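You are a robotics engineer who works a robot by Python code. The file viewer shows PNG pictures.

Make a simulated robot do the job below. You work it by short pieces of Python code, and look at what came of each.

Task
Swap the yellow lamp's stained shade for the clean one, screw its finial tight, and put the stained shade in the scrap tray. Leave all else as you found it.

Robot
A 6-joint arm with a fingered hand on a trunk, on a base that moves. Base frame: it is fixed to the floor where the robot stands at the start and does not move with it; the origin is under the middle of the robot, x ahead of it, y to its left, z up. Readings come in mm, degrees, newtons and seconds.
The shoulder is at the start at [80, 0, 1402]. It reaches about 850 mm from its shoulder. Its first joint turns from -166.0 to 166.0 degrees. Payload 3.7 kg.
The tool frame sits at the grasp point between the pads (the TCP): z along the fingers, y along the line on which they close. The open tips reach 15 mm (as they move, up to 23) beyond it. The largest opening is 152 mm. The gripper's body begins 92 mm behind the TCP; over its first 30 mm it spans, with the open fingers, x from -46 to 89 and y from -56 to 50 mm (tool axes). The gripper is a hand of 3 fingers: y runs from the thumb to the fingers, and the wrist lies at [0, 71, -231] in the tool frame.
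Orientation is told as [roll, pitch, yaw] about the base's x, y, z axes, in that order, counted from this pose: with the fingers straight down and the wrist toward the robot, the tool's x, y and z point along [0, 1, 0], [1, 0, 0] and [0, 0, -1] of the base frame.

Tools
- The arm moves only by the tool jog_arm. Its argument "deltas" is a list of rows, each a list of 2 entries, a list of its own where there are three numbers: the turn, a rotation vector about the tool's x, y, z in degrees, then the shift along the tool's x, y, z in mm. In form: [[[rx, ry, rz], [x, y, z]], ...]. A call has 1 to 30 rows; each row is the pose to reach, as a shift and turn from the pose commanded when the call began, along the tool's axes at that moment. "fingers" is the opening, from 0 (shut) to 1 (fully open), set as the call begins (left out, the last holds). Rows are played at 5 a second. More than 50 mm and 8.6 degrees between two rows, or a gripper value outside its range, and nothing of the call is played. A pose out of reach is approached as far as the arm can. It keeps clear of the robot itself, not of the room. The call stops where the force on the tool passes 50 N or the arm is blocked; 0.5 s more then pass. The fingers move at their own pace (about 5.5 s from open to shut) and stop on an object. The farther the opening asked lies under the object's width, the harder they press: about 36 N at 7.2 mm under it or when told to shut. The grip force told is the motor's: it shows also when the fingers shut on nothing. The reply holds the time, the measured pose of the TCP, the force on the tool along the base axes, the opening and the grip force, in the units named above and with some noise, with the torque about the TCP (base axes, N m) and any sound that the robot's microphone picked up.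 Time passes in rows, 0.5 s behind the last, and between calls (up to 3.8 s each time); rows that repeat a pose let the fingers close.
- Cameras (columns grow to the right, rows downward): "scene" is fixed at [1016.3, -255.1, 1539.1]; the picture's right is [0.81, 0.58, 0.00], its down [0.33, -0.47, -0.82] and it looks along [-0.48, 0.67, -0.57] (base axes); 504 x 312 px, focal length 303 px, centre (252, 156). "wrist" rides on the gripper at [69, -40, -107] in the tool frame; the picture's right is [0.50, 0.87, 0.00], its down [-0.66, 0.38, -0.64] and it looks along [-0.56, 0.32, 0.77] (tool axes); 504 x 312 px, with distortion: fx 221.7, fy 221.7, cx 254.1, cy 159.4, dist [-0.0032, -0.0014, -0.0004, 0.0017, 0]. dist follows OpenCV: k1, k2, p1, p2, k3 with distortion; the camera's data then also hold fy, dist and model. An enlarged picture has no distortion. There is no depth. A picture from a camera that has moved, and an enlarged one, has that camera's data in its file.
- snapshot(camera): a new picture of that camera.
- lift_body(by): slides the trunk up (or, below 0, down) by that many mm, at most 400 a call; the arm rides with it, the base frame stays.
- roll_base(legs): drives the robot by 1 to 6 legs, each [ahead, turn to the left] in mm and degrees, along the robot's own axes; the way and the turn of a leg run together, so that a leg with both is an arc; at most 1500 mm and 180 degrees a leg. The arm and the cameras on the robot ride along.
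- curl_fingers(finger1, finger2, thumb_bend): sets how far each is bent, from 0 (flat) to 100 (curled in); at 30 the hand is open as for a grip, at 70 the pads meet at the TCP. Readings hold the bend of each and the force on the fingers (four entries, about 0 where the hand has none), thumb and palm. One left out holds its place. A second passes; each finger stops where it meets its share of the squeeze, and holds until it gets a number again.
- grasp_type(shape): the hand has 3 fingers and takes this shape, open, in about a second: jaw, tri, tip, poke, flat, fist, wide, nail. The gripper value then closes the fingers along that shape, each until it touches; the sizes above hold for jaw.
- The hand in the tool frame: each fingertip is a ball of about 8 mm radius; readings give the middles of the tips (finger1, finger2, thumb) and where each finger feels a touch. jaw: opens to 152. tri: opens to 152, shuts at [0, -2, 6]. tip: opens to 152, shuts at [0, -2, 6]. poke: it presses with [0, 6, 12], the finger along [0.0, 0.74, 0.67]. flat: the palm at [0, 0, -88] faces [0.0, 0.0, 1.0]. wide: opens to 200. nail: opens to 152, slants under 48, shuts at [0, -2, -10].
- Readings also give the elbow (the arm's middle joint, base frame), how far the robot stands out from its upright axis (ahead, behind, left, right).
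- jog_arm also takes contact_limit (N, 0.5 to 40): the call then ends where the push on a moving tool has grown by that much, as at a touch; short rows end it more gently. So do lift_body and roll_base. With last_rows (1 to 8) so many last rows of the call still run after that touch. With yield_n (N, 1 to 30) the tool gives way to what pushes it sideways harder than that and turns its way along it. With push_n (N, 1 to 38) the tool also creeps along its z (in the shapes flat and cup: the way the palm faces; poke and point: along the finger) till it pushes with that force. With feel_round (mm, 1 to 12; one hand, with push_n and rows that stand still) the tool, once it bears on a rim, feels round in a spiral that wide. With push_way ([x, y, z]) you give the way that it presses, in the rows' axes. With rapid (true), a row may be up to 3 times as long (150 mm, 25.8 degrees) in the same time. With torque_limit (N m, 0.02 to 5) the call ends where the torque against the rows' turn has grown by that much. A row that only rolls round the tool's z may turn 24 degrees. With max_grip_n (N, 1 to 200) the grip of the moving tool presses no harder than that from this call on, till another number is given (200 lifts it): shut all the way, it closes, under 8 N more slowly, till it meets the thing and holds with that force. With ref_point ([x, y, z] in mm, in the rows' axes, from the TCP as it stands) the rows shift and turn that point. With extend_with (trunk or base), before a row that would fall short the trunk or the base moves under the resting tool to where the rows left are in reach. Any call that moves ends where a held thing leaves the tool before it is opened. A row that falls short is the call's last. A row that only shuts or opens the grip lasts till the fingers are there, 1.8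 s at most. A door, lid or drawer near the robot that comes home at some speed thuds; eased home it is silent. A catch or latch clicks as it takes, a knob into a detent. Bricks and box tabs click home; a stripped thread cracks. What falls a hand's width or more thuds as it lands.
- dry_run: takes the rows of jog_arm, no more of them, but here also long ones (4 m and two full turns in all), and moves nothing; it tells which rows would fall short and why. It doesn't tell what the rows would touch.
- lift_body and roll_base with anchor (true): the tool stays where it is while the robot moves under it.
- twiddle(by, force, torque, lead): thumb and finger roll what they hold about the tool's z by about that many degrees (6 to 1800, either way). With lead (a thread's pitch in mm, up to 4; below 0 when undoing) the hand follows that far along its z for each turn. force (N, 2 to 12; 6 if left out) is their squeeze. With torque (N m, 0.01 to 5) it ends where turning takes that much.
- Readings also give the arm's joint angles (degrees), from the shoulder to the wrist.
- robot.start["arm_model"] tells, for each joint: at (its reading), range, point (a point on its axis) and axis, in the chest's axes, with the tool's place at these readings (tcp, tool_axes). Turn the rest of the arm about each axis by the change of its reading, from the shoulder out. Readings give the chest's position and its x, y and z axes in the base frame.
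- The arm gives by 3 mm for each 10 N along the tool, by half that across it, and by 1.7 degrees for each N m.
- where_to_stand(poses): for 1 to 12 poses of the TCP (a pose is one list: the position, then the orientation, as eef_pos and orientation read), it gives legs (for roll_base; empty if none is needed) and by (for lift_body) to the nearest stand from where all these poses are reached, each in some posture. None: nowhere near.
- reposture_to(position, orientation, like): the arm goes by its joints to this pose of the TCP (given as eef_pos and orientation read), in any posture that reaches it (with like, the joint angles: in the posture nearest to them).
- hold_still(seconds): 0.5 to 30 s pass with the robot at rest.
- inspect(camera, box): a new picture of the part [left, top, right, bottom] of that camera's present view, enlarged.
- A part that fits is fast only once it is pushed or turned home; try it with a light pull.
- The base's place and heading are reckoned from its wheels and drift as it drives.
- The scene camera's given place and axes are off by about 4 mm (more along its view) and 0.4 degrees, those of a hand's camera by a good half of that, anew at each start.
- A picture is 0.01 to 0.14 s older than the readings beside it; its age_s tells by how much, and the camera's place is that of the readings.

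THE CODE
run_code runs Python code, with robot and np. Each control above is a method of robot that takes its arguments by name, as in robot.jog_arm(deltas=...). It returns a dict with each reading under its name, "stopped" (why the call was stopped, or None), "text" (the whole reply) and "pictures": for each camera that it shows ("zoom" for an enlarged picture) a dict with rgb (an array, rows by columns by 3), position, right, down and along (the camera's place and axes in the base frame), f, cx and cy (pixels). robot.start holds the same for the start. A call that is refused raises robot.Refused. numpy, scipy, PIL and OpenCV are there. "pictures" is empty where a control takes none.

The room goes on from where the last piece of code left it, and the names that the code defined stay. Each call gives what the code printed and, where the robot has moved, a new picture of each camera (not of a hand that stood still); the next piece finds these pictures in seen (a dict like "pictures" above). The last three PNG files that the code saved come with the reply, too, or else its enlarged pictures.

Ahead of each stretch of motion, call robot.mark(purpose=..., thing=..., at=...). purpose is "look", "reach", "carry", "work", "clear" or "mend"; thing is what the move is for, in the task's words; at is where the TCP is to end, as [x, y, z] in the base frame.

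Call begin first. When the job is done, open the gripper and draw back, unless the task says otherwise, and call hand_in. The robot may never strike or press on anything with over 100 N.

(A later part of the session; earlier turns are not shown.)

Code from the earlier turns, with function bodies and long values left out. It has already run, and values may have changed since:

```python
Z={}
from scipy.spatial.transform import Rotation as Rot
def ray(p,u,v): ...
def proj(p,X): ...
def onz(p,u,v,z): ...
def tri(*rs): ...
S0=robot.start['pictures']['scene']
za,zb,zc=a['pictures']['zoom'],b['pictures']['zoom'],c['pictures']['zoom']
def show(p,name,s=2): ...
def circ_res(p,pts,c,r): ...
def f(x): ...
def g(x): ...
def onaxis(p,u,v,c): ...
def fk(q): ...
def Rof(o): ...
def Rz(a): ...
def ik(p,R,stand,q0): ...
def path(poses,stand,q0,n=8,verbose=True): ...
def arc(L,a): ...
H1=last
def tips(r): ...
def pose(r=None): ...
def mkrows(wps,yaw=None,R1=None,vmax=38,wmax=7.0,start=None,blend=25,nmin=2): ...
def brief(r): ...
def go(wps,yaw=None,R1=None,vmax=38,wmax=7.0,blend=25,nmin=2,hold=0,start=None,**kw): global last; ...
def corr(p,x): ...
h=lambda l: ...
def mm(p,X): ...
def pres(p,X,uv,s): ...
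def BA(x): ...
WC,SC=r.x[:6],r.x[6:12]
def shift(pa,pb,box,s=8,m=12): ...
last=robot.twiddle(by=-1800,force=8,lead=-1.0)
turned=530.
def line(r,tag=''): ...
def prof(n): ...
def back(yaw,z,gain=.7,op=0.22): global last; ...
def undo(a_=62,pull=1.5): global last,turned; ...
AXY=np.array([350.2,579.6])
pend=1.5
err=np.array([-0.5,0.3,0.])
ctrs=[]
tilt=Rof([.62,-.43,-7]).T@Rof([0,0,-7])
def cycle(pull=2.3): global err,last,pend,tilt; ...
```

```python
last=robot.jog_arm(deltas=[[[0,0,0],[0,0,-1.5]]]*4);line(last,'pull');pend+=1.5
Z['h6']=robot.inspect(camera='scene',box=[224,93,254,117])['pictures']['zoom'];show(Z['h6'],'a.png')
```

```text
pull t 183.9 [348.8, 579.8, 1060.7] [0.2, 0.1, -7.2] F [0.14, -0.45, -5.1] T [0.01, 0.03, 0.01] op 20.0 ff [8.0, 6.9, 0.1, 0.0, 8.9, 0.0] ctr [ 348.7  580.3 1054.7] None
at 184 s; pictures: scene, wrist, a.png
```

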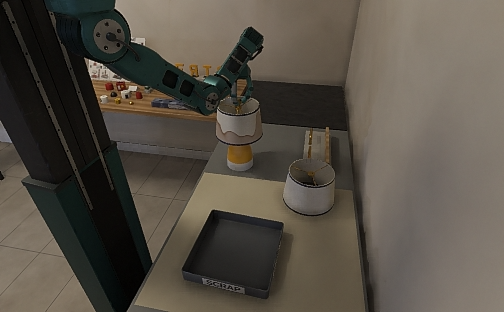

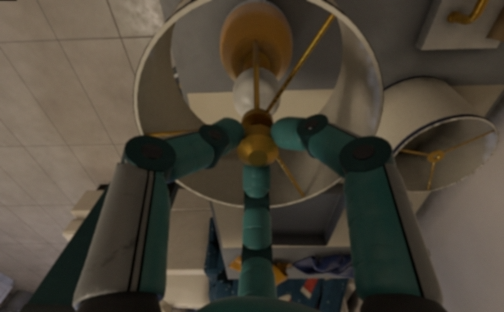

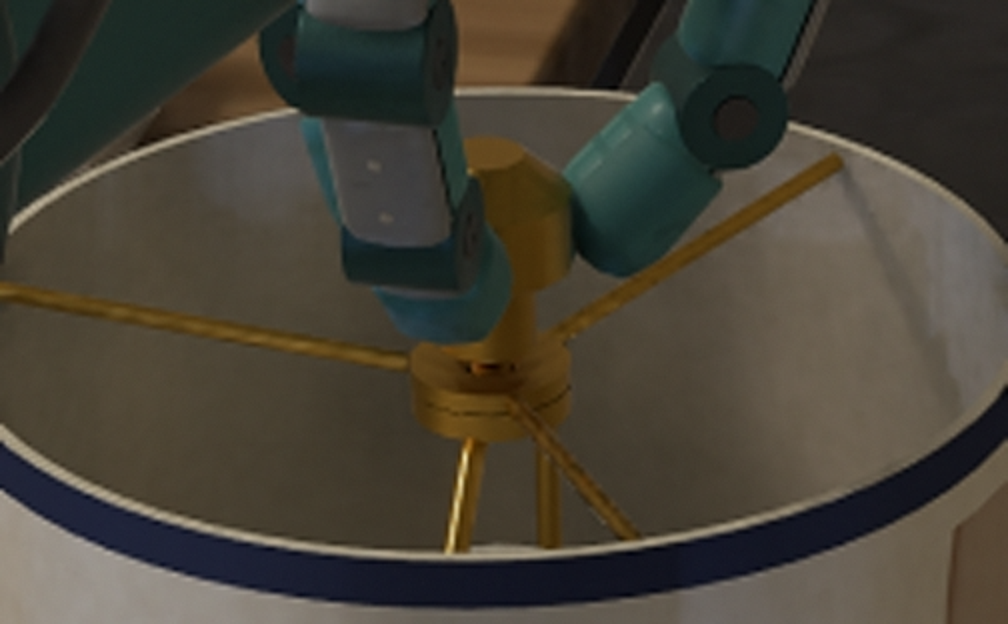

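```python
def run(n):
    global last,pend
    for i in range(n):
        if not cycle(2.5):
            if last['stopped'] or last['opening']<=18: print('ODD');return
            last=robot.jog_arm(deltas=[[[0,0,0],[0,0,-1.5]]]*4);line(last,'pull');pend+=1.5
            if last['mean force'][2]>-2.0: print('FREE');return
run(10)
Z['h6']=robot.inspect(camera='scene',box=[224,93,254,117])['pictures']['zoom'];show(Z['h6'],'a.png')
print(turned,shift(Z['fin2'],Z['h6'],(215,198,290,260)))
```

```text
back t 185.5 [350.3, 579.8, 1061.4] [-0.5, 0.1, -69.1] F [-0.6, 0.0, -0.7] T [-0.02, -0.01, -0.03] op 34.0 ff [0.1, 0.0, 0.0, 0.0, 0.1, 0.0] ctr [ 350.3  579.6 1055.4] None 
undo t 188.8 [350.3, 580.2, 1061.4] [0.3, 0.0, -7.0] F [1.06, 0.45, -5.49] T [0.01, -0.01, -0.03] op 22.2 ff [7.3, 6.9, 0.0, 0.1, 8.0, 0.0] ctr [ 350.   580.1 1055.7] None 
back t 190.4 [349.9, 579.3, 1061.1] [-0.3, 0.2, -69.0] F [0.0, -0.9, 0.1] T [-0.03, -0.02, 0.0] op 32.3 ff [0.0, 0.0, 0.0, 0.1, 0.0, 0.0] ctr [ 349.8  579.5 1055. ] None 
undo t 193.7 [350.1, 579.4, 1061.2] [0.1, 0.2, -7.2] F [1.92, 0.6, -3.99] T [-0.03, 0.01, -0.01] op 20.6 ff [8.9, 6.6, 0.0, 0.0, 8.5, 0.0] ctr [ 349.7  579.4 1055.2] None 
back t 195.3 [350.0, 579.8, 1061.8] [0.0, 0.5, -69.2] F [-0.6, -0.4, 0.6] T [0.01, 0.04, -0.01] op 32.3 ff [0.1, 0.0, 0.0, 0.0, 0.0, 0.0] ctr [ 350.3  579.8 1055.4] None 
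undo t 198.6 [350.0, 579.8, 1061.7] [0.0, 0.1, -7.3] F [-0.64, 0.35, -3.06] T [0.0, -0.01, 0.01] op 21.7 ff [6.4, 7.5, 0.1, 0.1, 8.5, 0.0] ctr [ 349.9  579.7 1055.9] None 
back t 200.3 [349.6, 579.7, 1060.2] [-0.3, 0.0, -69.2] F [0.5, -0.1, -0.6] T [0.02, 0.0, 0.01] op 32.7 ff [0.0, 0.1, 0.1, 0.0, 0.0, 0.0] ctr [ 349.5  579.9 1053.5] None 
undo t 203.4 [349.7, 579.7, 1060.3] [-0.1, 0.1, -7.0] F [0.48, -0.94, -4.02] T [0.01, 0.03, -0.01] op 20.0 ff [6.8, 8.1, 0.0, 0.0, 7.7, 0.1] ctr [ 349.5  580.4 1053.9] None 
back t 205.1 [350.0, 579.7, 1060.5] [-0.5, 0.2, -69.1] F [0.8, 0.0, 0.3] T [-0.01, 0.0, 0.01] op 33.9 ff [0.1, 0.0, 0.1, 0.1, 0.0, 0.0] ctr [ 350.3  578.9 1054.5] None 
undo t 208.2 [349.6, 579.9, 1060.4] [0.1, 0.2, -7.2] F [-1.41, 0.85, -3.02] T [0.0, 0.01, -0.01] op 22.6 ff [7.0, 7.7, 0.0, 0.0, 8.5, 0.1] ctr [ 349.6  579.9 1054.8] None 
back t 209.8 [349.9, 579.8, 1060.6] [0.0, 0.3, -69.2] F [-0.2, -0.5, 0.6] T [0.03, -0.02, -0.03] op 32.6 ff [0.0, 0.1, 0.1, 0.1, 0.1, 0.0] ctr [ 349.8  579.9 1053.8] None 
undo t 213.0 [350.0, 580.0, 1060.6] [-0.2, 0.3, -7.1] F [-0.95, 0.51, -3.53] T [0.02, -0.04, -0.01] op 22.4 ff [6.8, 6.9, 0.0, 0.0, 7.7, 0.0] ctr [ 349.9  580.3 1054.8] None 
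back t 214.6 [349.8, 581.4, 1061.1] [0.0, 0.4, -69.3] F [0.5, 0.0, 0.8] T [-0.03, 0.01, -0.02] op 31.7 ff [0.0, 0.0, 0.1, 0.1, 0.0, 0.0] ctr [ 349.2  581.8 1055. ] None 
undo t 217.6 [350.8, 579.3, 1062.6] [0.1, 0.1, -7.1] F [-0.4, 1.69, -0.47] T [0.02, 0.02, -0.04] op 20.6 ff [7.8, 7.6, 0.1, 0.1, 9.3, 0.0] ctr [ 350.6  579.4 1056.6] None 
pull t 218.9 [350.5, 577.7, 1064.7] [0.0, 0.0, -7.1] F [-0.02, 0.07, -0.84] T [0.0, 0.0, 0.01] op 20.7 ff [7.5, 8.2, 0.0, 0.0, 9.4, 0.0] ctr [ 350.3  577.8 1059. ] None 
FREE
1522.0 (array([-0.12, -0.38]), 0.9558050036430359)
at 219 s; pictures: scene, wrist, a.png
```

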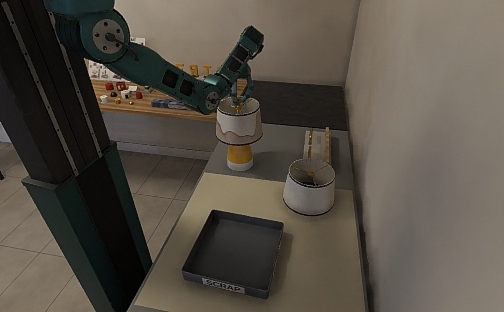

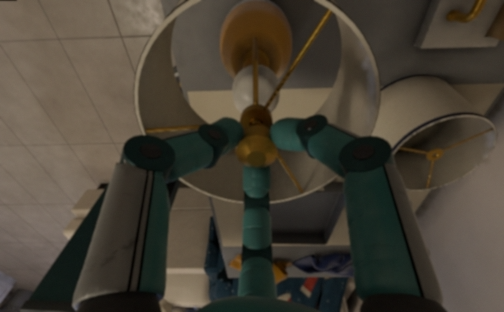

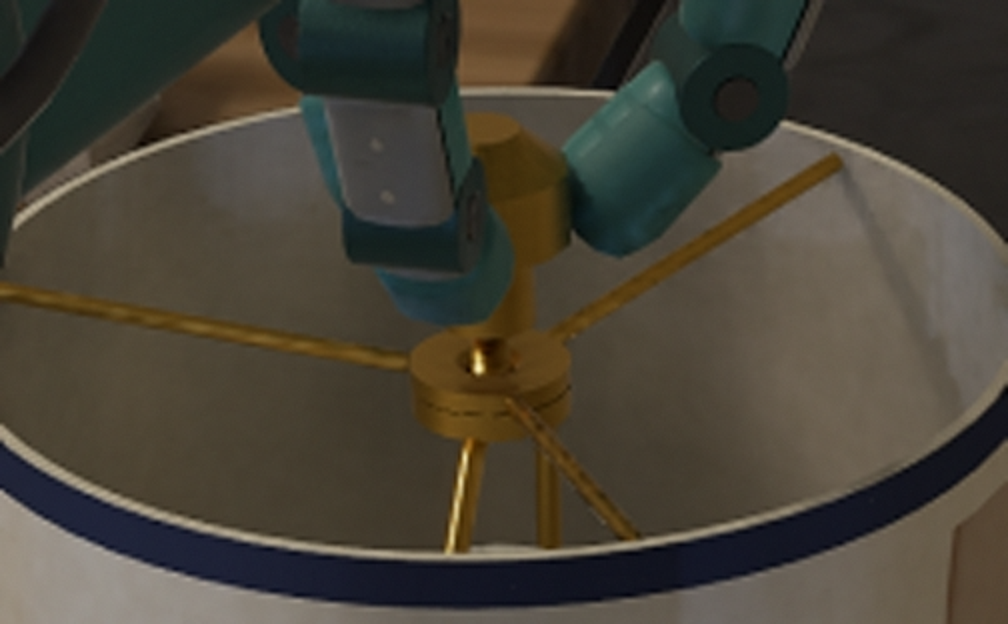

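```python
print(np.mean(ctrs[-9:-1],0))
WF0=robot.inspect(camera='wrist',box=[175,105,335,205])['pictures']['zoom']
robot.mark(purpose='carry',thing='finial',at=[490,430,788])
p,_=pose()
wps=[[p[0],p[1],1105],[490,430,1090],[490,430,808]]
print(robot.dry_run(deltas=mkrows(wps,-58,vmax=36,blend=40))['text'])
```

```text
[ 349.75  579.89 1054.83]
would fall short: row 2, 3, 4, 5, 6, 7, 8, 9 (row 2: joint 5 at its end (1 is at the shoulder); short by 5.0 mm and 0.0 degrees; another posture of the arm reaches the last pose; with extend_with the robot looks for a place from which the rows are in reach)
fingertips at the last pose, as now bent (base frame): [[508.0, 433.0, 802.0], [481.0, 416.0, 803.0], [480.0, 448.0, 803.0]]
at 219 s; pictures: scene, wrist, 095_zoom.png
```

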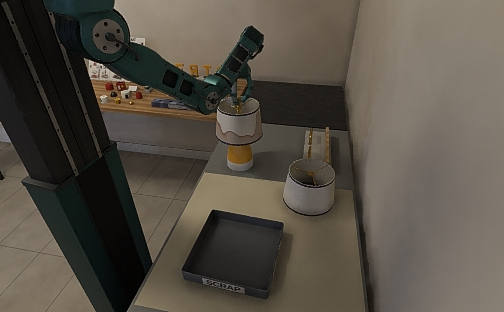

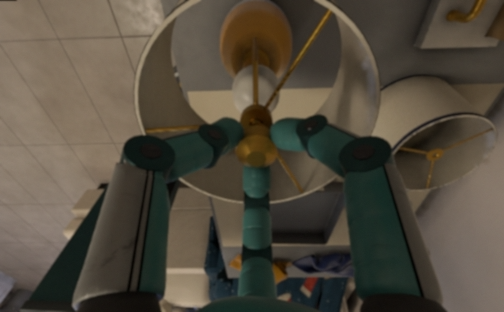

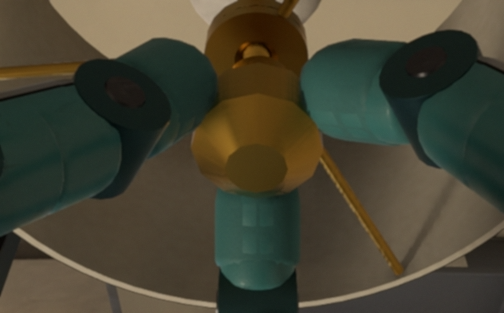

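```python
def mk2(wps,vmax=38,wmax=7.5,blend=30,start=None,nmin=2,ramp=3.):
    r=start or last
    p0,Ra=pose(r);o0=np.array(r['orientation'],float)
    k=vmax/wmax
    P=np.array([np.r_[p0,o0[2]]]+[np.array(w,float) for w in wps])*[1,1,1,k]
    pts=[P[0]]
    for i in range(1,len(P)-1):
        a_,b_=P[i-1]-P[i],P[i+1]-P[i]
        d=min(blend,np.linalg.norm(a_)/2,np.linalg.norm(b_)/2)
        A,B=P[i]+a_/np.linalg.norm(a_)*d,P[i]+b_/np.linalg.norm(b_)*d
        for t in np.linspace(0,1,12): pts.append((1-t)**2*A+2*t*(1-t)*P[i]+t*t*B)
    pts.append(P[-1]);pts=np.array(pts);D=np.diff(pts,axis=0)
    s=np.concatenate([[0],np.cumsum(np.maximum(np.linalg.norm(D[:,:3],axis=1),abs(D[:,3]))+1e-9)])
    n=nmin
    while True:
        j=np.arange(n);w=np.minimum(1,np.minimum(j+1,n-j)/ramp);w/=w.sum()
        if w.max()*s[-1]<=vmax or n>=30: break
        n+=1
    rows=[]
    for i,u in enumerate(np.cumsum(w)):
        p=np.array([np.interp(u*s[-1],s,pts[:,j]) for j in range(4)])
        R=Rof([o0[0]*(1-u),o0[1]*(1-u),p[3]/k])
        rows.append([Rot.from_matrix(Ra.T@R).as_rotvec(degrees=True).round(3).tolist(),(Ra.T@(p[:3]-p0)).round(2).tolist()])
    return rows
def go2(wps,vmax=38,wmax=7.5,blend=30,hold=0,nmin=2,ramp=3.,**kw):
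    global last
    rows=mk2(wps,vmax,wmax,blend,nmin=nmin,ramp=ramp);rows+=[rows[-1]]*hold
    t=robot.dry_run(deltas=rows)['text']
    if not t.startswith('every row'): print('NOT RUN',t);return None
    last=robot.jog_arm(deltas=rows,**kw);brief(last);return last
r=go2([[350.3,578,1098,-40],[490,430,1075,-66],[490,430,808,-62]],blend=55)
if r:
    W7=robot.inspect(camera='wrist',box=[175,105,335,205])['pictures']['zoom'];H7=last
    Z['stud']=robot.inspect(camera='scene',box=[224,93,254,117])['pictures']['zoom'];show(Z['stud'],'a.png')
    u,v=proj(corr(S0,SC),[490,430,790]);PB=[int(u-35),int(v-22),int(u+35),int(v+22)]
    Z['pk']=robot.inspect(camera='scene',box=PB)['pictures']['zoom'];show(Z['pk'],'b.png')
```

```text
clock: 223.2
eef_pos: [488.9, 430.2, 808.5]
orientation: [0.2, -0.1, -62.1]
ft_force: [0.0, -0.5, -0.4]
wrist_torque: [0.0, -0.01, 0.03]
opening: 20.7
gripper_force: 9.6
shape: tip
bend: [65.0, 65.0, 65.0]
finger forces: [7.6, 8.2, 0.0, 0.1, 9.4, 0.0]
fingertips: [[15.6, 9.1, 5.6], [-15.3, 9.2, 5.9], [-0.2, -18.9, 5.7]]
touch: [[11.1, 6.9, 6.4], [-10.5, 7.3, 5.9], [-0.2, -12.6, 6.4]]
joint angles: [-48.7, 3.4, 0.0, 88.6, 32.5, -67.9, 122.7]
joints allow a turn about the tool's z of: [30.0, -90.0]
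chest position: [320.5, 51.4, 1402.1]
stopped: None
at 223 s; pictures: scene, wrist, a.png, b.png
```

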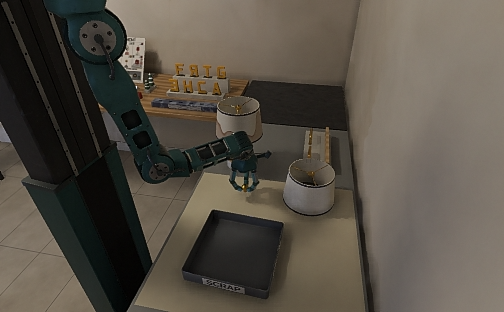

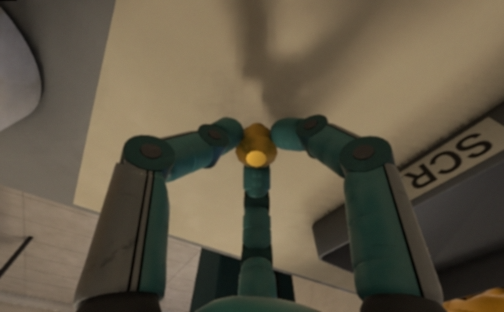

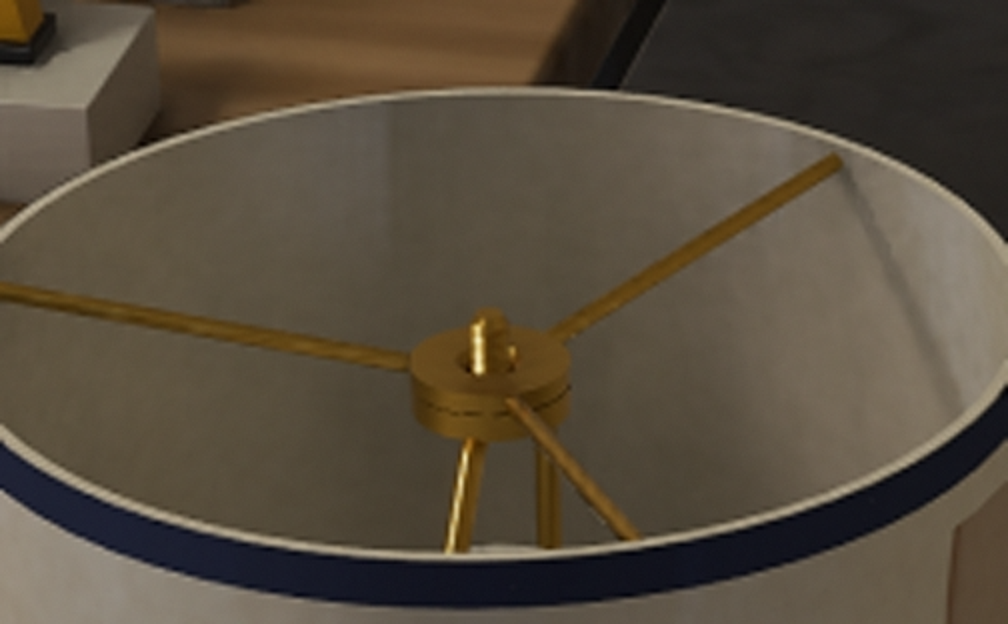

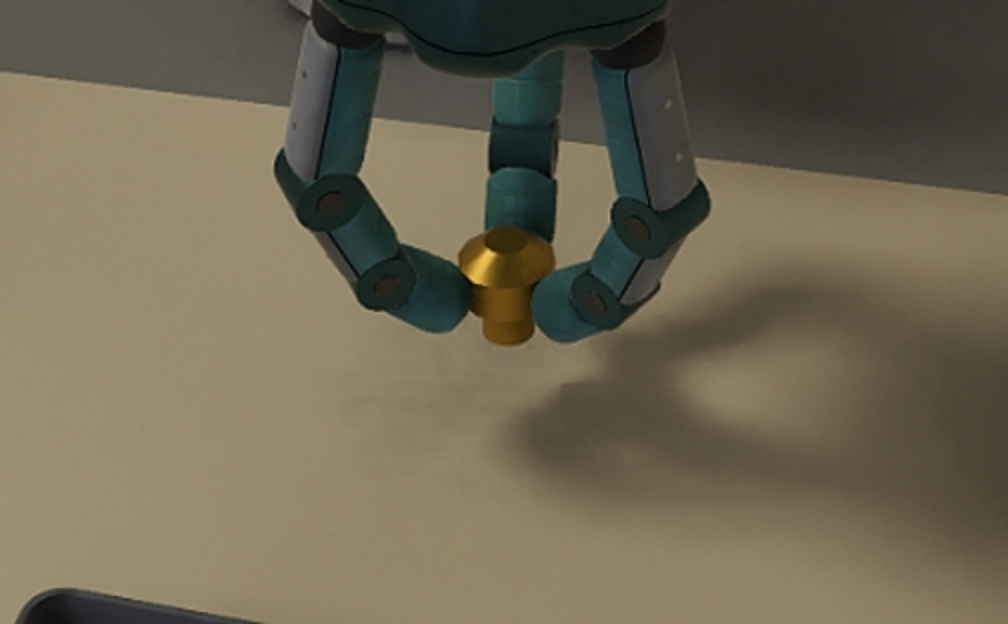

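```python
zs=[4,8,12]+list(np.arange(14,33,1.5))
last=robot.jog_arm(deltas=[[[0,0,0],[0,0,float(z)]] for z in zs],contact_limit=2.5);brief(last)
Z['pk2']=robot.inspect(camera='scene',box=PB)['pictures']['zoom'];show(Z['pk2'],'b.png');H8=last
```

```text
clock: 226.3
eef_pos: [489.0, 431.0, 784.7]
orientation: [0.3, -0.1, -62.0]
ft_force: [1.0, -0.3, 0.1]
wrist_torque: [0.0, -0.01, 0.04]
opening: 21.4
gripper_force: 9.1
shape: tip
bend: [65.0, 65.0, 65.0]
finger forces: [7.1, 8.0, 0.1, 0.1, 10.2, 0.0]
fingertips: [[15.6, 9.1, 5.6], [-15.3, 9.2, 5.9], [0.7, -18.6, 5.5]]
touch: [[11.1, 6.9, 5.2], [-10.8, 7.5, 6.7], [0.3, -12.7, 6.4]]
joint angles: [-48.8, 4.3, 0.0, 82.5, 33.8, -63.5, 119.6]
joints allow a turn about the tool's z of: [30.0, -310.0]
chest position: [320.6, 51.5, 1402.1]
stopped in row 13: the force on the tool changed by as much as was asked; the commanded pose now lies on the row's line, as far along as the tool got
stopped: stopped in row 13: the force on the tool changed by as much as was asked; the commanded pose now lies on the row's line, as far along as the tool got
at 226 s; pictures: scene, wrist, b.png
```

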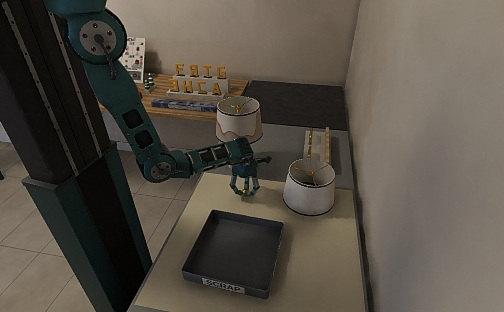

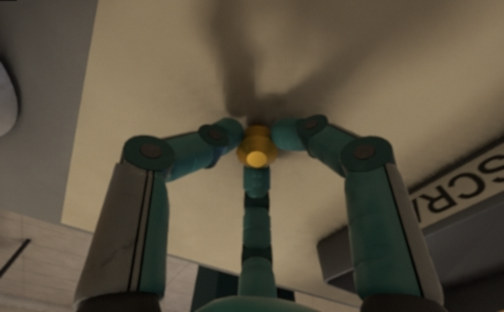

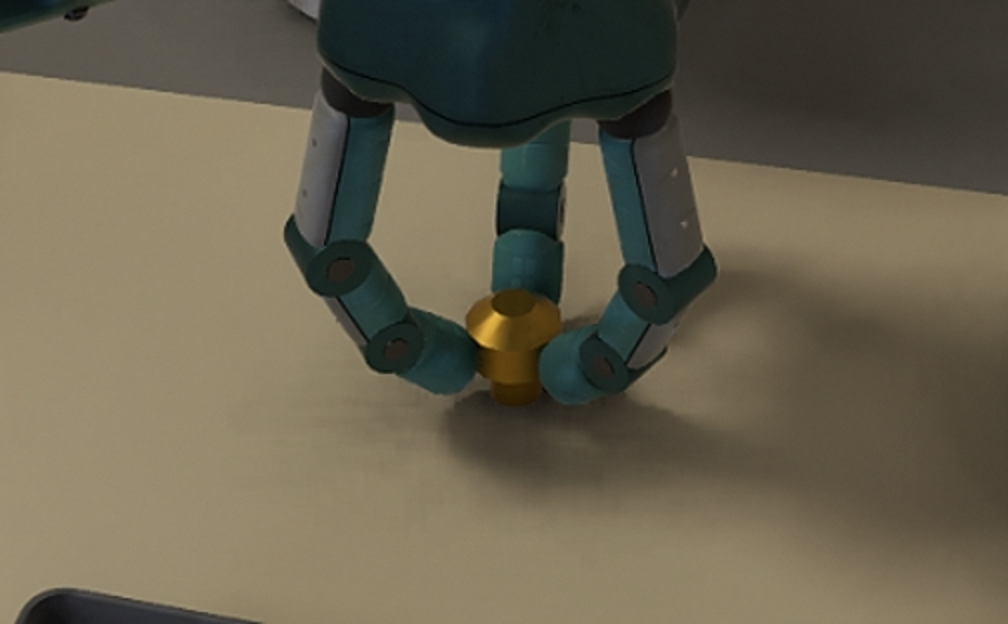

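```python
PARK=np.array([489.0,430.7,784.7])
robot.mark(purpose='clear',thing='finial',at=[489,431,785])
last=robot.jog_arm(deltas=[[[0,0,0],[0,0,0.3]]],fingers=0.28);brief(last)
Z['pk3']=robot.inspect(camera='scene',box=PB)['pictures']['zoom'];show(Z['pk3'],'b.png')
W9=robot.inspect(camera='wrist',box=[175,105,335,205])['pictures']['zoom'];H9=last;show(W9,'a.png')
```

```text
clock: 227.7
eef_pos: [489.0, 430.9, 784.6]
orientation: [0.3, -0.1, -62.0]
ft_force: [0.2, 0.8, 0.0]
wrist_torque: [0.0, -0.03, -0.03]
opening: 41.0
gripper_force: 0.1
shape: tip
bend: [59.0, 59.0, 59.0]
finger forces: [0.1, 0.0, 0.1, 0.0, 0.1, 0.1]
fingertips: [[25.0, 15.1, 5.9], [-25.6, 15.8, 6.0], [0.5, -28.8, 6.0]]
joint angles: [-48.8, 4.3, 0.0, 82.5, 33.8, -63.5, 119.6]
joints allow a turn about the tool's z of: [30.0, -310.0]
chest position: [320.5, 51.4, 1402.1]
stopped: None
at 228 s; pictures: scene, wrist, b.png, a.png
```

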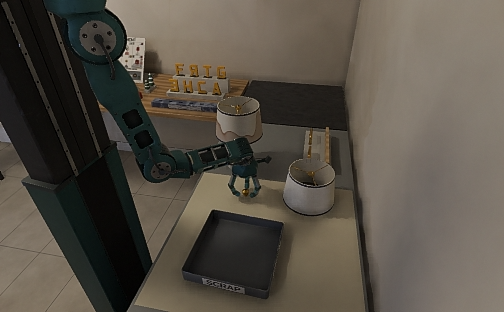

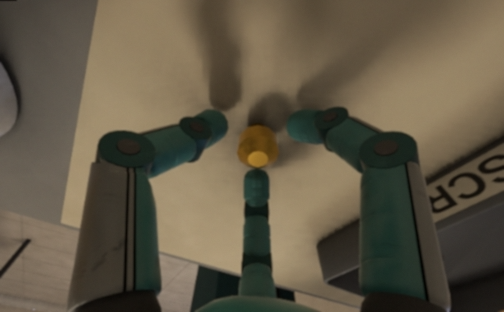

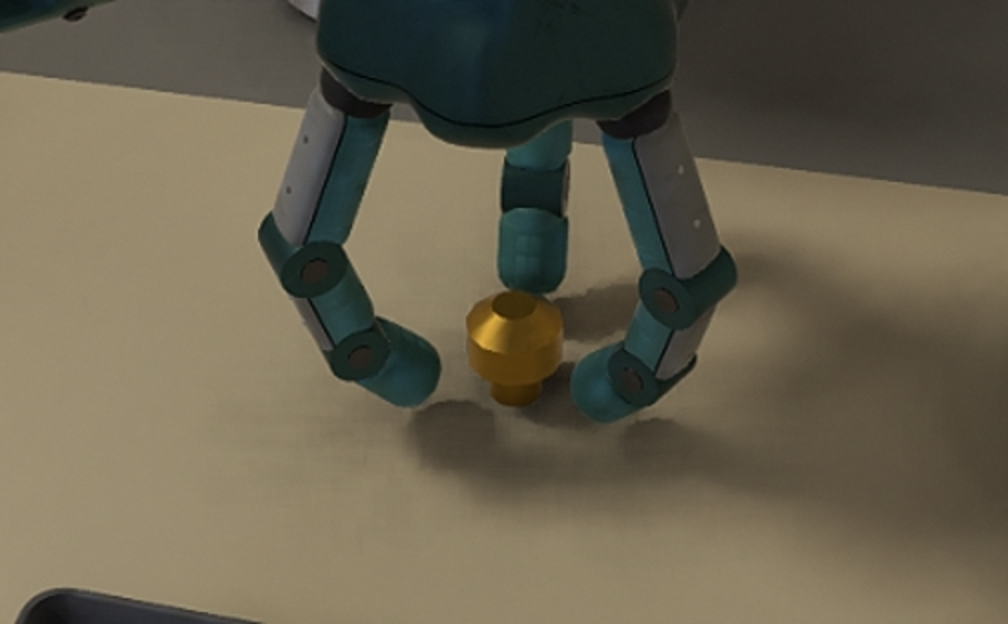

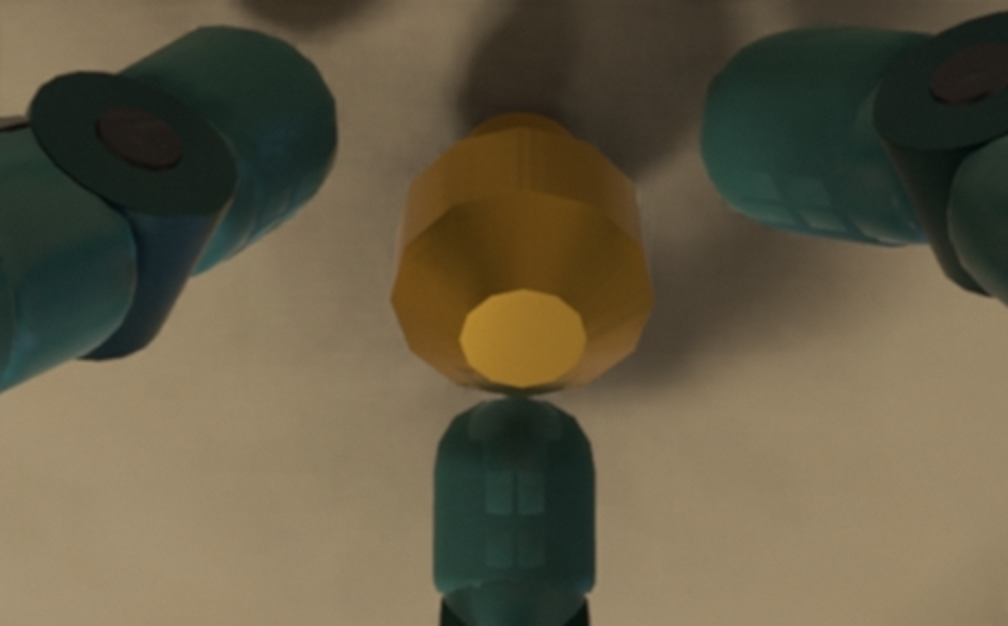

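```python
AXY=np.array([349.8,579.7])
robot.mark(purpose='reach',thing='stained shade',at=[350,580,1028])
r=go2([[489,431,1085,-64],[349.8,579.7,1080,-55]],blend=50,fingers=1.0)
if r and not r['stopped']:
    last=robot.grasp_type(shape='wide');brief(last)
    Z['w']=robot.inspect(camera='scene',box=[190,65,290,128])['pictures']['zoom'];show(Z['w'],'a.png')
    W10=robot.inspect(camera='wrist',box=[205,70,305,132])['pictures']['zoom'];H10=last;show(W10,'b.png')
```

```text
clock: 231.3
eef_pos: [350.7, 581.1, 1079.5]
orientation: [-0.2, 0.2, -54.6]
ft_force: [0.1, -0.9, 0.9]
wrist_torque: [0.03, 0.01, 0.01]
opening: 151.2
gripper_force: 0.1
shape: tip
bend: [30.0, 30.0, 30.0]
finger forces: [0.0, 0.1, 0.1, 0.1, 0.0, 0.0]
fingertips: [[73.5, 41.9, 5.5], [-72.1, 41.4, 6.0], [-0.2, -84.1, 6.2]]
joint angles: [-72.4, 37.5, 0.0, 96.7, 22.1, -98.9, 155.6]
joints allow a turn about the tool's z of: [20.0, -50.0]
chest position: [320.5, 51.4, 1402.1]
stopped: None
clock: 232.2
eef_pos: [351.1, 580.9, 1079.4]
orientation: [-0.2, 0.2, -54.7]
ft_force: [-0.5, -0.1, -0.1]
wrist_torque: [0.0, 0.0, -0.01]
opening: 196.8
gripper_force: 0.1
shape: wide
bend: [10.0, 9.0, 3.0]
finger forces: [0.0, 0.1, 0.0, 0.1, 0.0, 0.1]
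fingertips: [[94.0, 54.7, -8.6], [-94.0, 53.9, -9.4], [0.6, -109.0, -11.0]]
joint angles: [-72.3, 37.4, 0.0, 96.9, 22.2, -98.9, 155.6]
chest position: [320.5, 51.4, 1402.1]
stopped: None
at 232 s; pictures: scene, wrist, a.png, b.png
```

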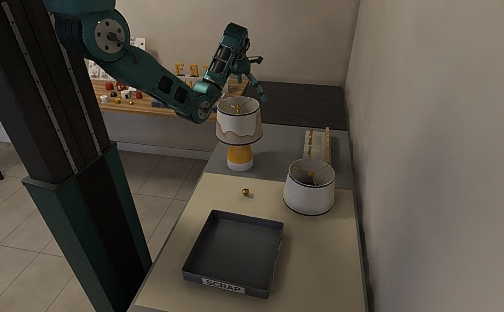

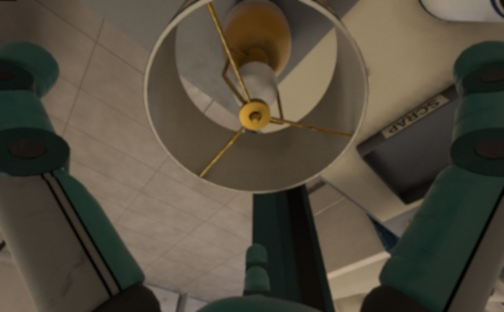

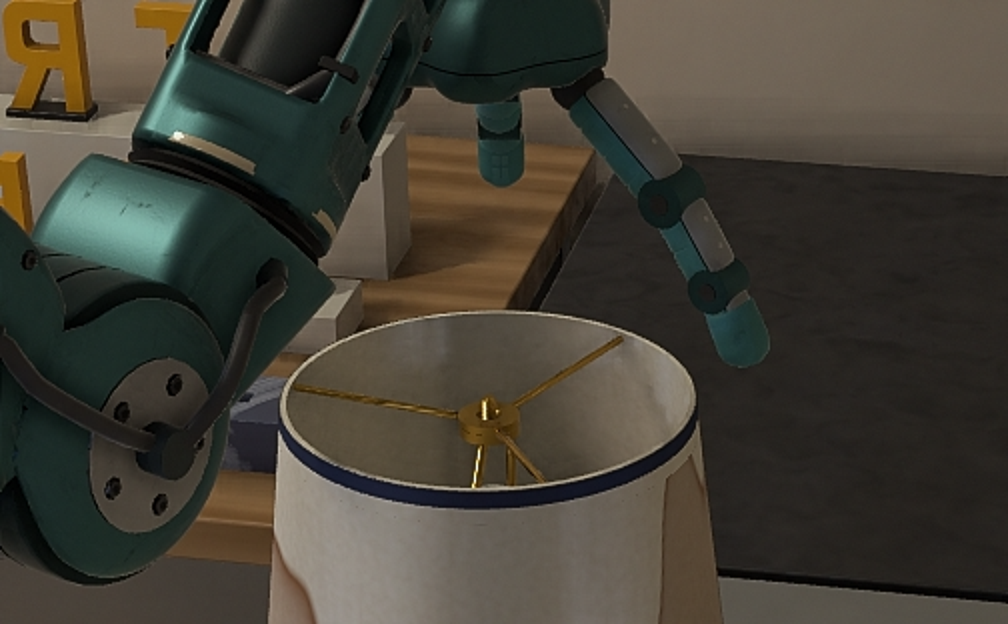

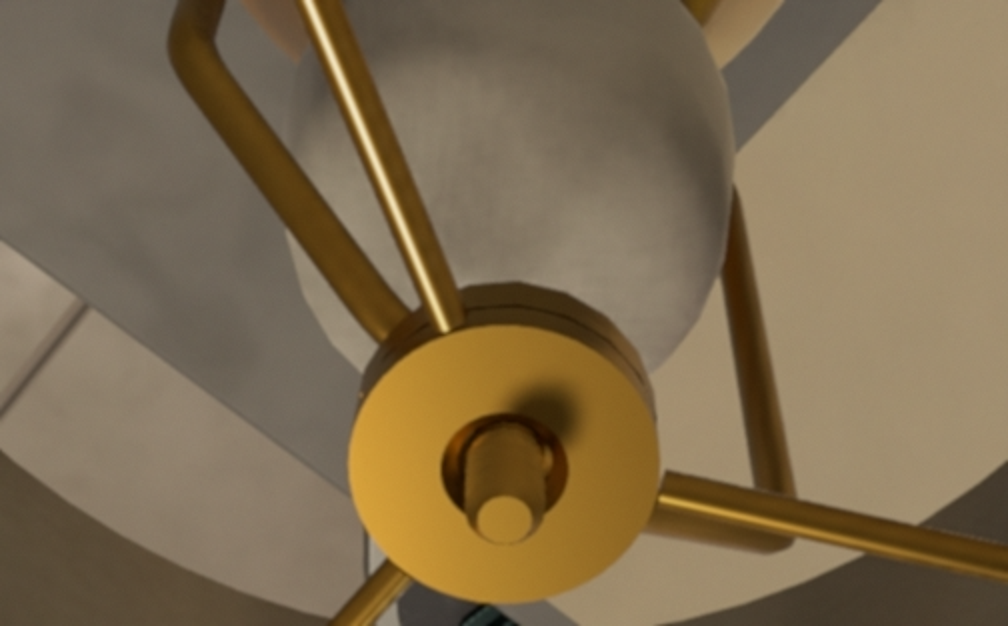

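```python
def fingerpts(pic,r,uvs):
    p,R=pose(r);e=R@np.array([.866,.5,0]);n=R@np.array([-.5,.866,0])
    for uv in uvs:
        o,d=ray(pic,uv[0]/2,uv[1]/2);X=o+d*((p-o)@n)/(d@n);print('r',round((X-p)@e,1),'z',round((X-p)@R[:,2],1))
fingerpts(corr(Z['w'],SC),last,[(578,92),(672,197),(720,285),(741,338)]);print()
fingerpts(corr(Z['h1'],SC),H1,[(640,252),(675,347),(687,408)])
print('stud top',tri(ray(corr(W10,WC),252,259.5),ray(corr(Z['stud'],SC),245,158.5)))
print('hub top',tri(ray(corr(W10,WC),252.5,234),ray(corr(Z['stud'],SC),245,180)))
print('hub dia',312/2*mm(corr(W10,WC),[*AXY,1033]))
```

```text
r 38.8 z -88.7
r 77.6 z -57.5
r 97.8 z -28.4
r 106.9 z -10.0

r 70.3 z -47.7
r 81.7 z -14.9
r 85.0 z 6.0
stud top (array([ 350.04,  578.8 , 1040.29]), [0.0, 0.0])
hub top (array([ 349.99,  578.89, 1033.22]), [0.2, 0.2])
hub dia 23.75229239030272
at 232 s; pictures: none, as the robot has not moved
```

```python
AXY=np.array([349.9,579.3])
r=go2([[349.9,579.3,1031,-55]],vmax=16,fingers=0.9)
if r and not r['stopped']:
    last=robot.jog_arm(deltas=[[[0,0,0],[0,0,0]]]*2,fingers=0,max_grip_n=8);brief(last)
    Z['w']=robot.inspect(camera='scene',box=[190,75,290,150])['pictures']['zoom'];show(Z['w'],'a.png')
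    W11=robot.inspect(camera='wrist',box=[205,120,305,182])['pictures']['zoom'];H11=last;show(W11,'b.png')
```

```text
clock: 233.8
eef_pos: [350.9, 579.4, 1032.5]
orientation: [-0.3, 0.3, -55.3]
ft_force: [-0.3, 1.0, 0.6]
wrist_torque: [-0.01, -0.01, -0.02]
opening: 179.8
gripper_force: 0.1
shape: wide
bend: [18.0, 18.0, 11.0]
finger forces: [0.1, 0.0, 0.1, 0.0, 0.0, 0.1]
fingertips: [[85.2, 49.2, -3.1], [-86.1, 49.2, -2.2], [-0.4, -97.6, -2.3]]
joint angles: [-72.6, 32.8, 0.0, 93.7, 21.5, -91.5, 153.3]
joints allow a turn about the tool's z of: [20.0, -60.0]
chest position: [320.5, 51.4, 1402.1]
stopped: None
clock: 235.3
eef_pos: [351.2, 579.2, 1033.0]
orientation: [-0.2, 0.3, -55.2]
ft_force: [0.3, 0.2, 0.4]
mean force: [0.32, 0.08, 0.18]
wrist_torque: [-0.02, 0.01, -0.02]
opening: 158.6
gripper_force: 7.5
shape: wide
bend: [28.0, 28.0, 23.0]
finger forces: [8.3, 7.2, 0.1, 0.1, 5.8, 0.0]
fingertips: [[75.3, 43.2, 4.9], [-75.2, 43.2, 5.4], [-0.2, -88.1, 3.4]]
touch: [[67.2, 40.9, -2.2], [-67.4, 40.2, -2.2], [0.0, -80.4, 0.6]]
joint angles: [-72.6, 32.8, 0.0, 93.8, 21.4, -91.6, 153.3]
joints allow a turn about the tool's z of: [20.0, -60.0]
chest position: [320.8, 51.2, 1402.1]
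stopped: None
at 235 s; pictures: scene, wrist, a.png, b.png
```

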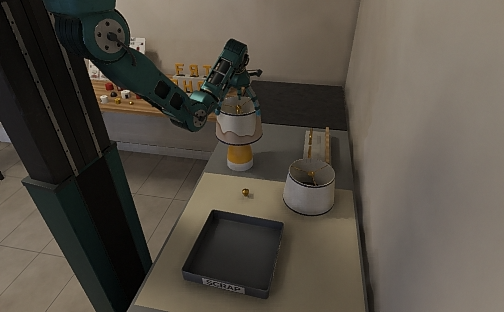

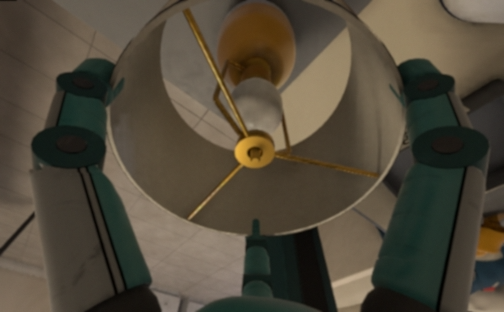

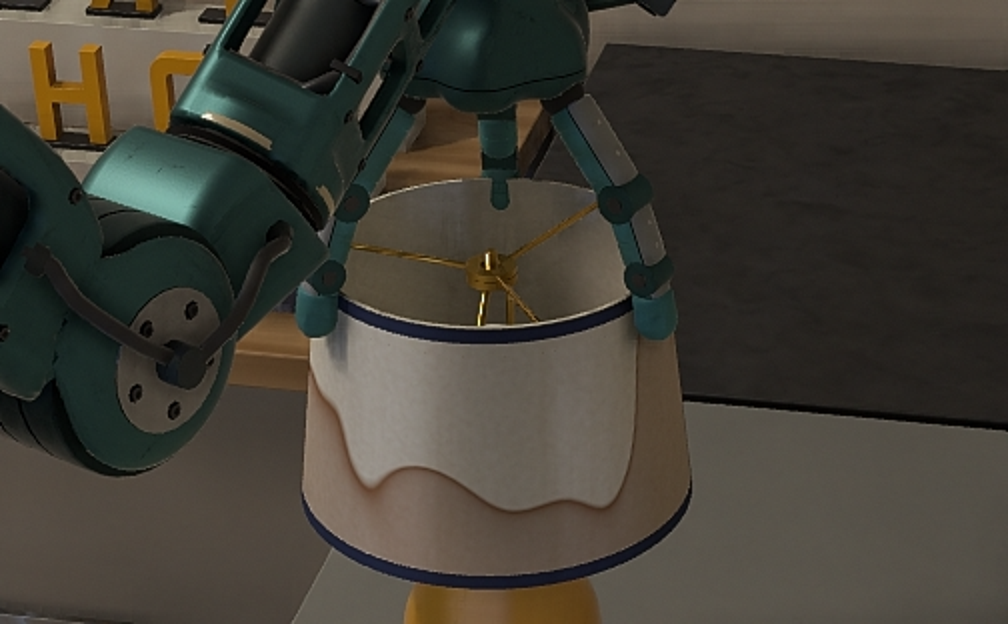

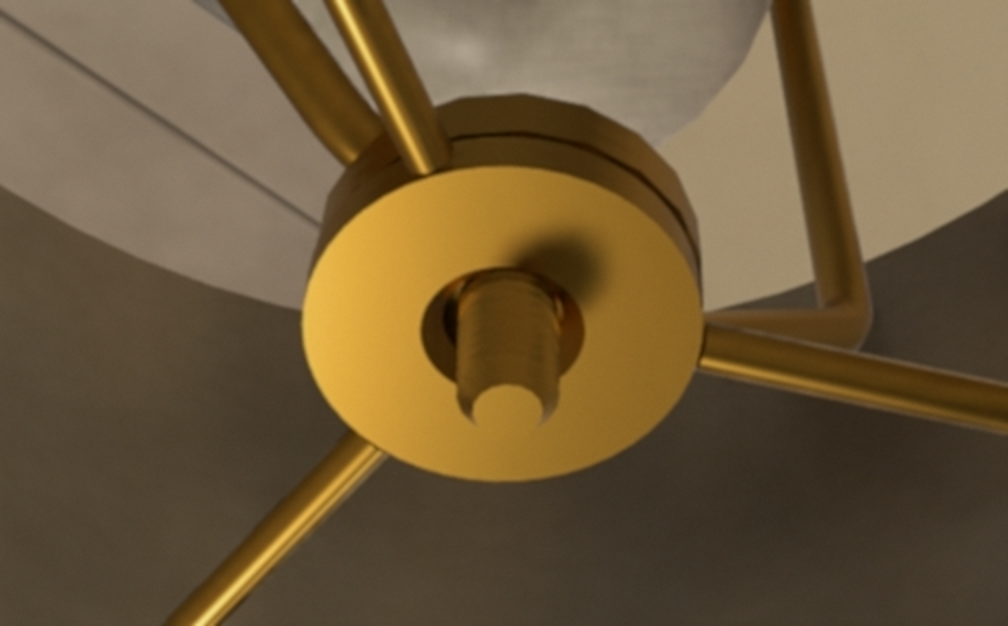

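```python
zc2=corr(zc,SC)
TC=np.array([onz(zc2,*uv,801) for uv in [(191,49),(111,210),(343,267),(380,84)]]);print(TC,TC.mean(0))
print([onz(zc2,*uv,760) for uv in [(117,233),(338,285)]])
TRAY=TC.mean(0)[:2]
robot.mark(purpose='carry',thing='stained shade',at=[round(TRAY[0]),round(TRAY[1]),880])
p,_=pose()
r=go2([[p[0],p[1],1177,-55]],vmax=24,ramp=5.)
if r:
    Z['w']=robot.inspect(camera='scene',box=[170,40,310,175])['pictures']['zoom'];show(Z['w'],'a.png')
    W12=robot.inspect(camera='wrist',box=[205,120,305,182])['pictures']['zoom'];H12=last;show(W12,'b.png')
```

```text
[[460.4  274.42 801.  ]
 [551.91  44.83 801.  ]
 [788.17 134.06 801.  ]
 [694.22 365.69 801.  ]] [623.68 204.75 801.  ]
[array([553.09,  45.07, 760.  ]), array([782.48, 135.83, 760.  ])]
clock: 238.0
eef_pos: [350.4, 580.1, 1176.8]
orientation: [-0.2, -0.3, -55.3]
ft_force: [0.1, -0.4, -1.6]
wrist_torque: [0.0, 0.0, 0.0]
opening: 157.1
gripper_force: 8.3
shape: wide
bend: [28.0, 28.0, 23.0]
finger forces: [8.5, 7.7, 0.0, 0.0, 6.4, 0.0]
fingertips: [[75.3, 43.2, 4.9], [-75.2, 43.2, 5.4], [-0.2, -88.1, 3.4]]
touch: [[68.5, 41.8, -2.3], [-68.4, 40.0, -1.9], [-0.3, -80.3, -1.0]]
joint angles: [-72.6, 48.7, 0.0, 99.4, 22.9, -112.0, 161.5]
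joints allow a turn about the tool's z of: [10.0, -20.0]
chest position: [320.5, 51.6, 1402.1]
stopped: None
at 238 s; pictures: scene, wrist, a.png, b.png
```

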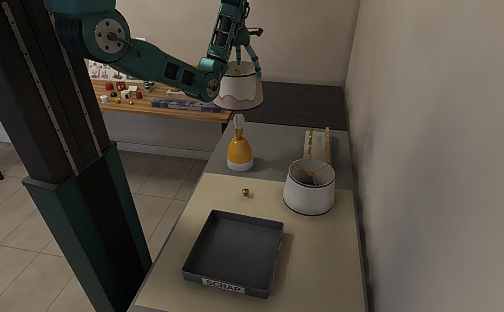

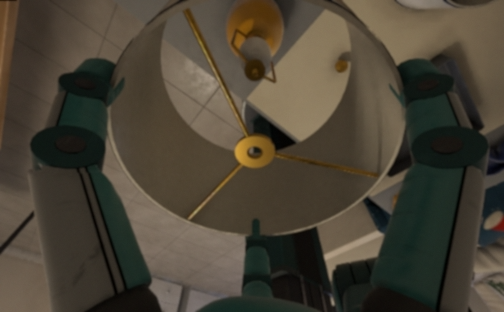

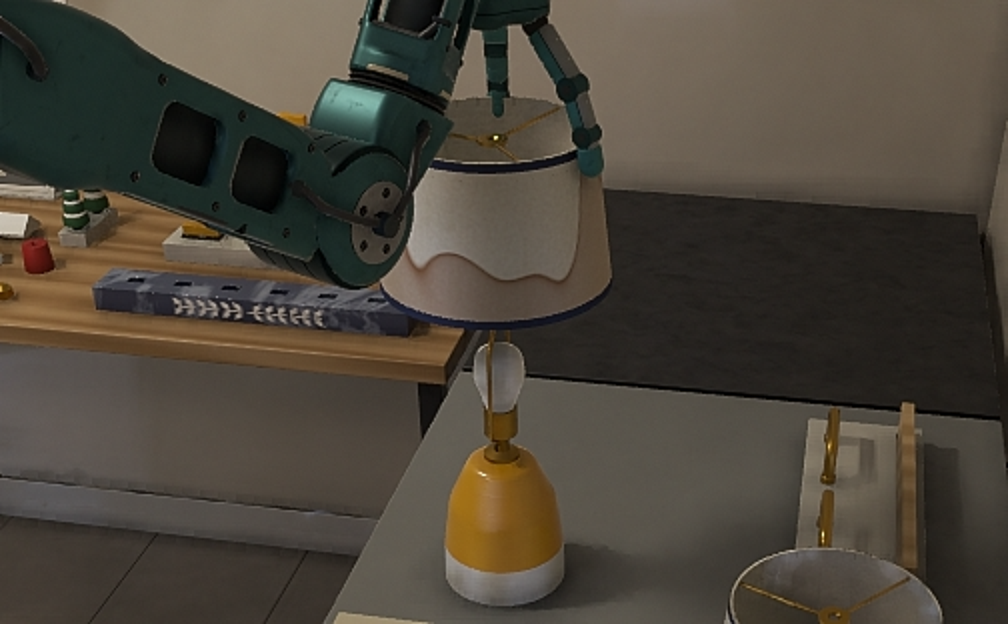

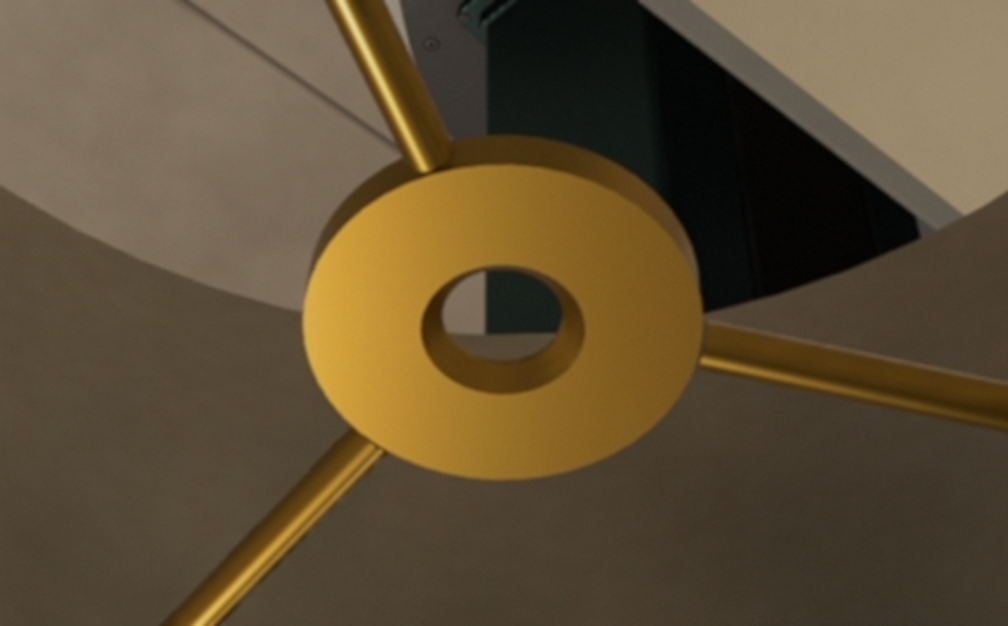

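```python
r=go2([[505,550,1174,-70],[610,300,1020,-95],[623,204,965,-106],[623,204,898,-106]],vmax=38,blend=50)
if r:
    Z['w']=robot.inspect(camera='scene',box=[150,170,320,305])['pictures']['zoom'];show(Z['w'],'a.png')
    Z['stud2']=robot.inspect(camera='scene',box=[224,93,254,117])['pictures']['zoom'];show(Z['stud2'],'b.png')
```

```text
NOT RUN would fall short: row 6, 7, 8, 9, 10, 11 (row 6: joint 5 at its end (1 is at the shoulder); short by 25.0 mm and 2.0 degrees; another posture of the arm reaches the last pose; with extend_with the robot looks for a place from which the rows are in reach)
fingertips at the last pose, as now bent (base frame): [[687.0, 144.0, 892.0], [542.0, 184.0, 892.0], [650.0, 290.0, 894.0]]
at 238 s; pictures: scene, wrist
```

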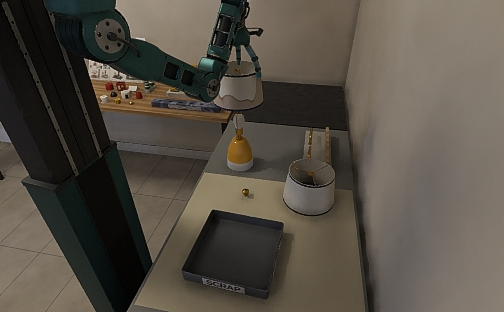

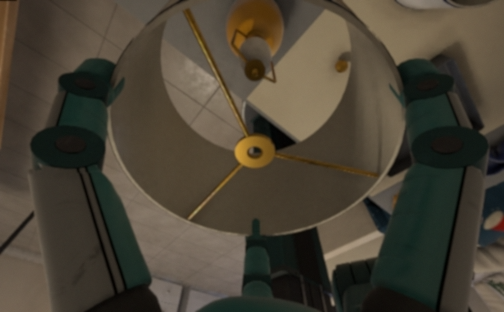

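```python
r=go2([[520,570,1175,-70],[615,380,1050,-90],[623,204,960,-106],[623,204,898,-106]],vmax=38,blend=45)
if r:
    Z['w']=robot.inspect(camera='scene',box=[150,170,320,305])['pictures']['zoom'];show(Z['w'],'a.png')
    Z['stud2']=robot.inspect(camera='scene',box=[224,93,254,117])['pictures']['zoom'];show(Z['stud2'],'b.png')
```

```text
clock: 242.5
eef_pos: [625.9, 205.3, 897.4]
orientation: [0.1, 0.0, -105.7]
ft_force: [-0.5, -0.2, -0.9]
wrist_torque: [0.03, -0.01, -0.03]
opening: 154.4
gripper_force: 7.6
shape: wide
bend: [28.0, 28.0, 23.0]
finger forces: [8.3, 7.3, 0.0, 0.1, 6.6, 0.1]
fingertips: [[75.3, 43.2, 4.9], [-74.6, 43.0, 3.4], [-0.2, -88.1, 3.4]]
touch: [[68.7, 40.3, -2.2], [-68.6, 39.7, -2.4], [0.4, -81.4, -0.4]]
joint angles: [1.5, -11.9, 0.0, 124.0, 32.9, -88.2, 128.2]
joints allow a turn about the tool's z of: [30.0, -40.0]
chest position: [320.6, 51.2, 1402.1]
stopped: None
at 242 s; pictures: scene, wrist, a.png, b.png
```

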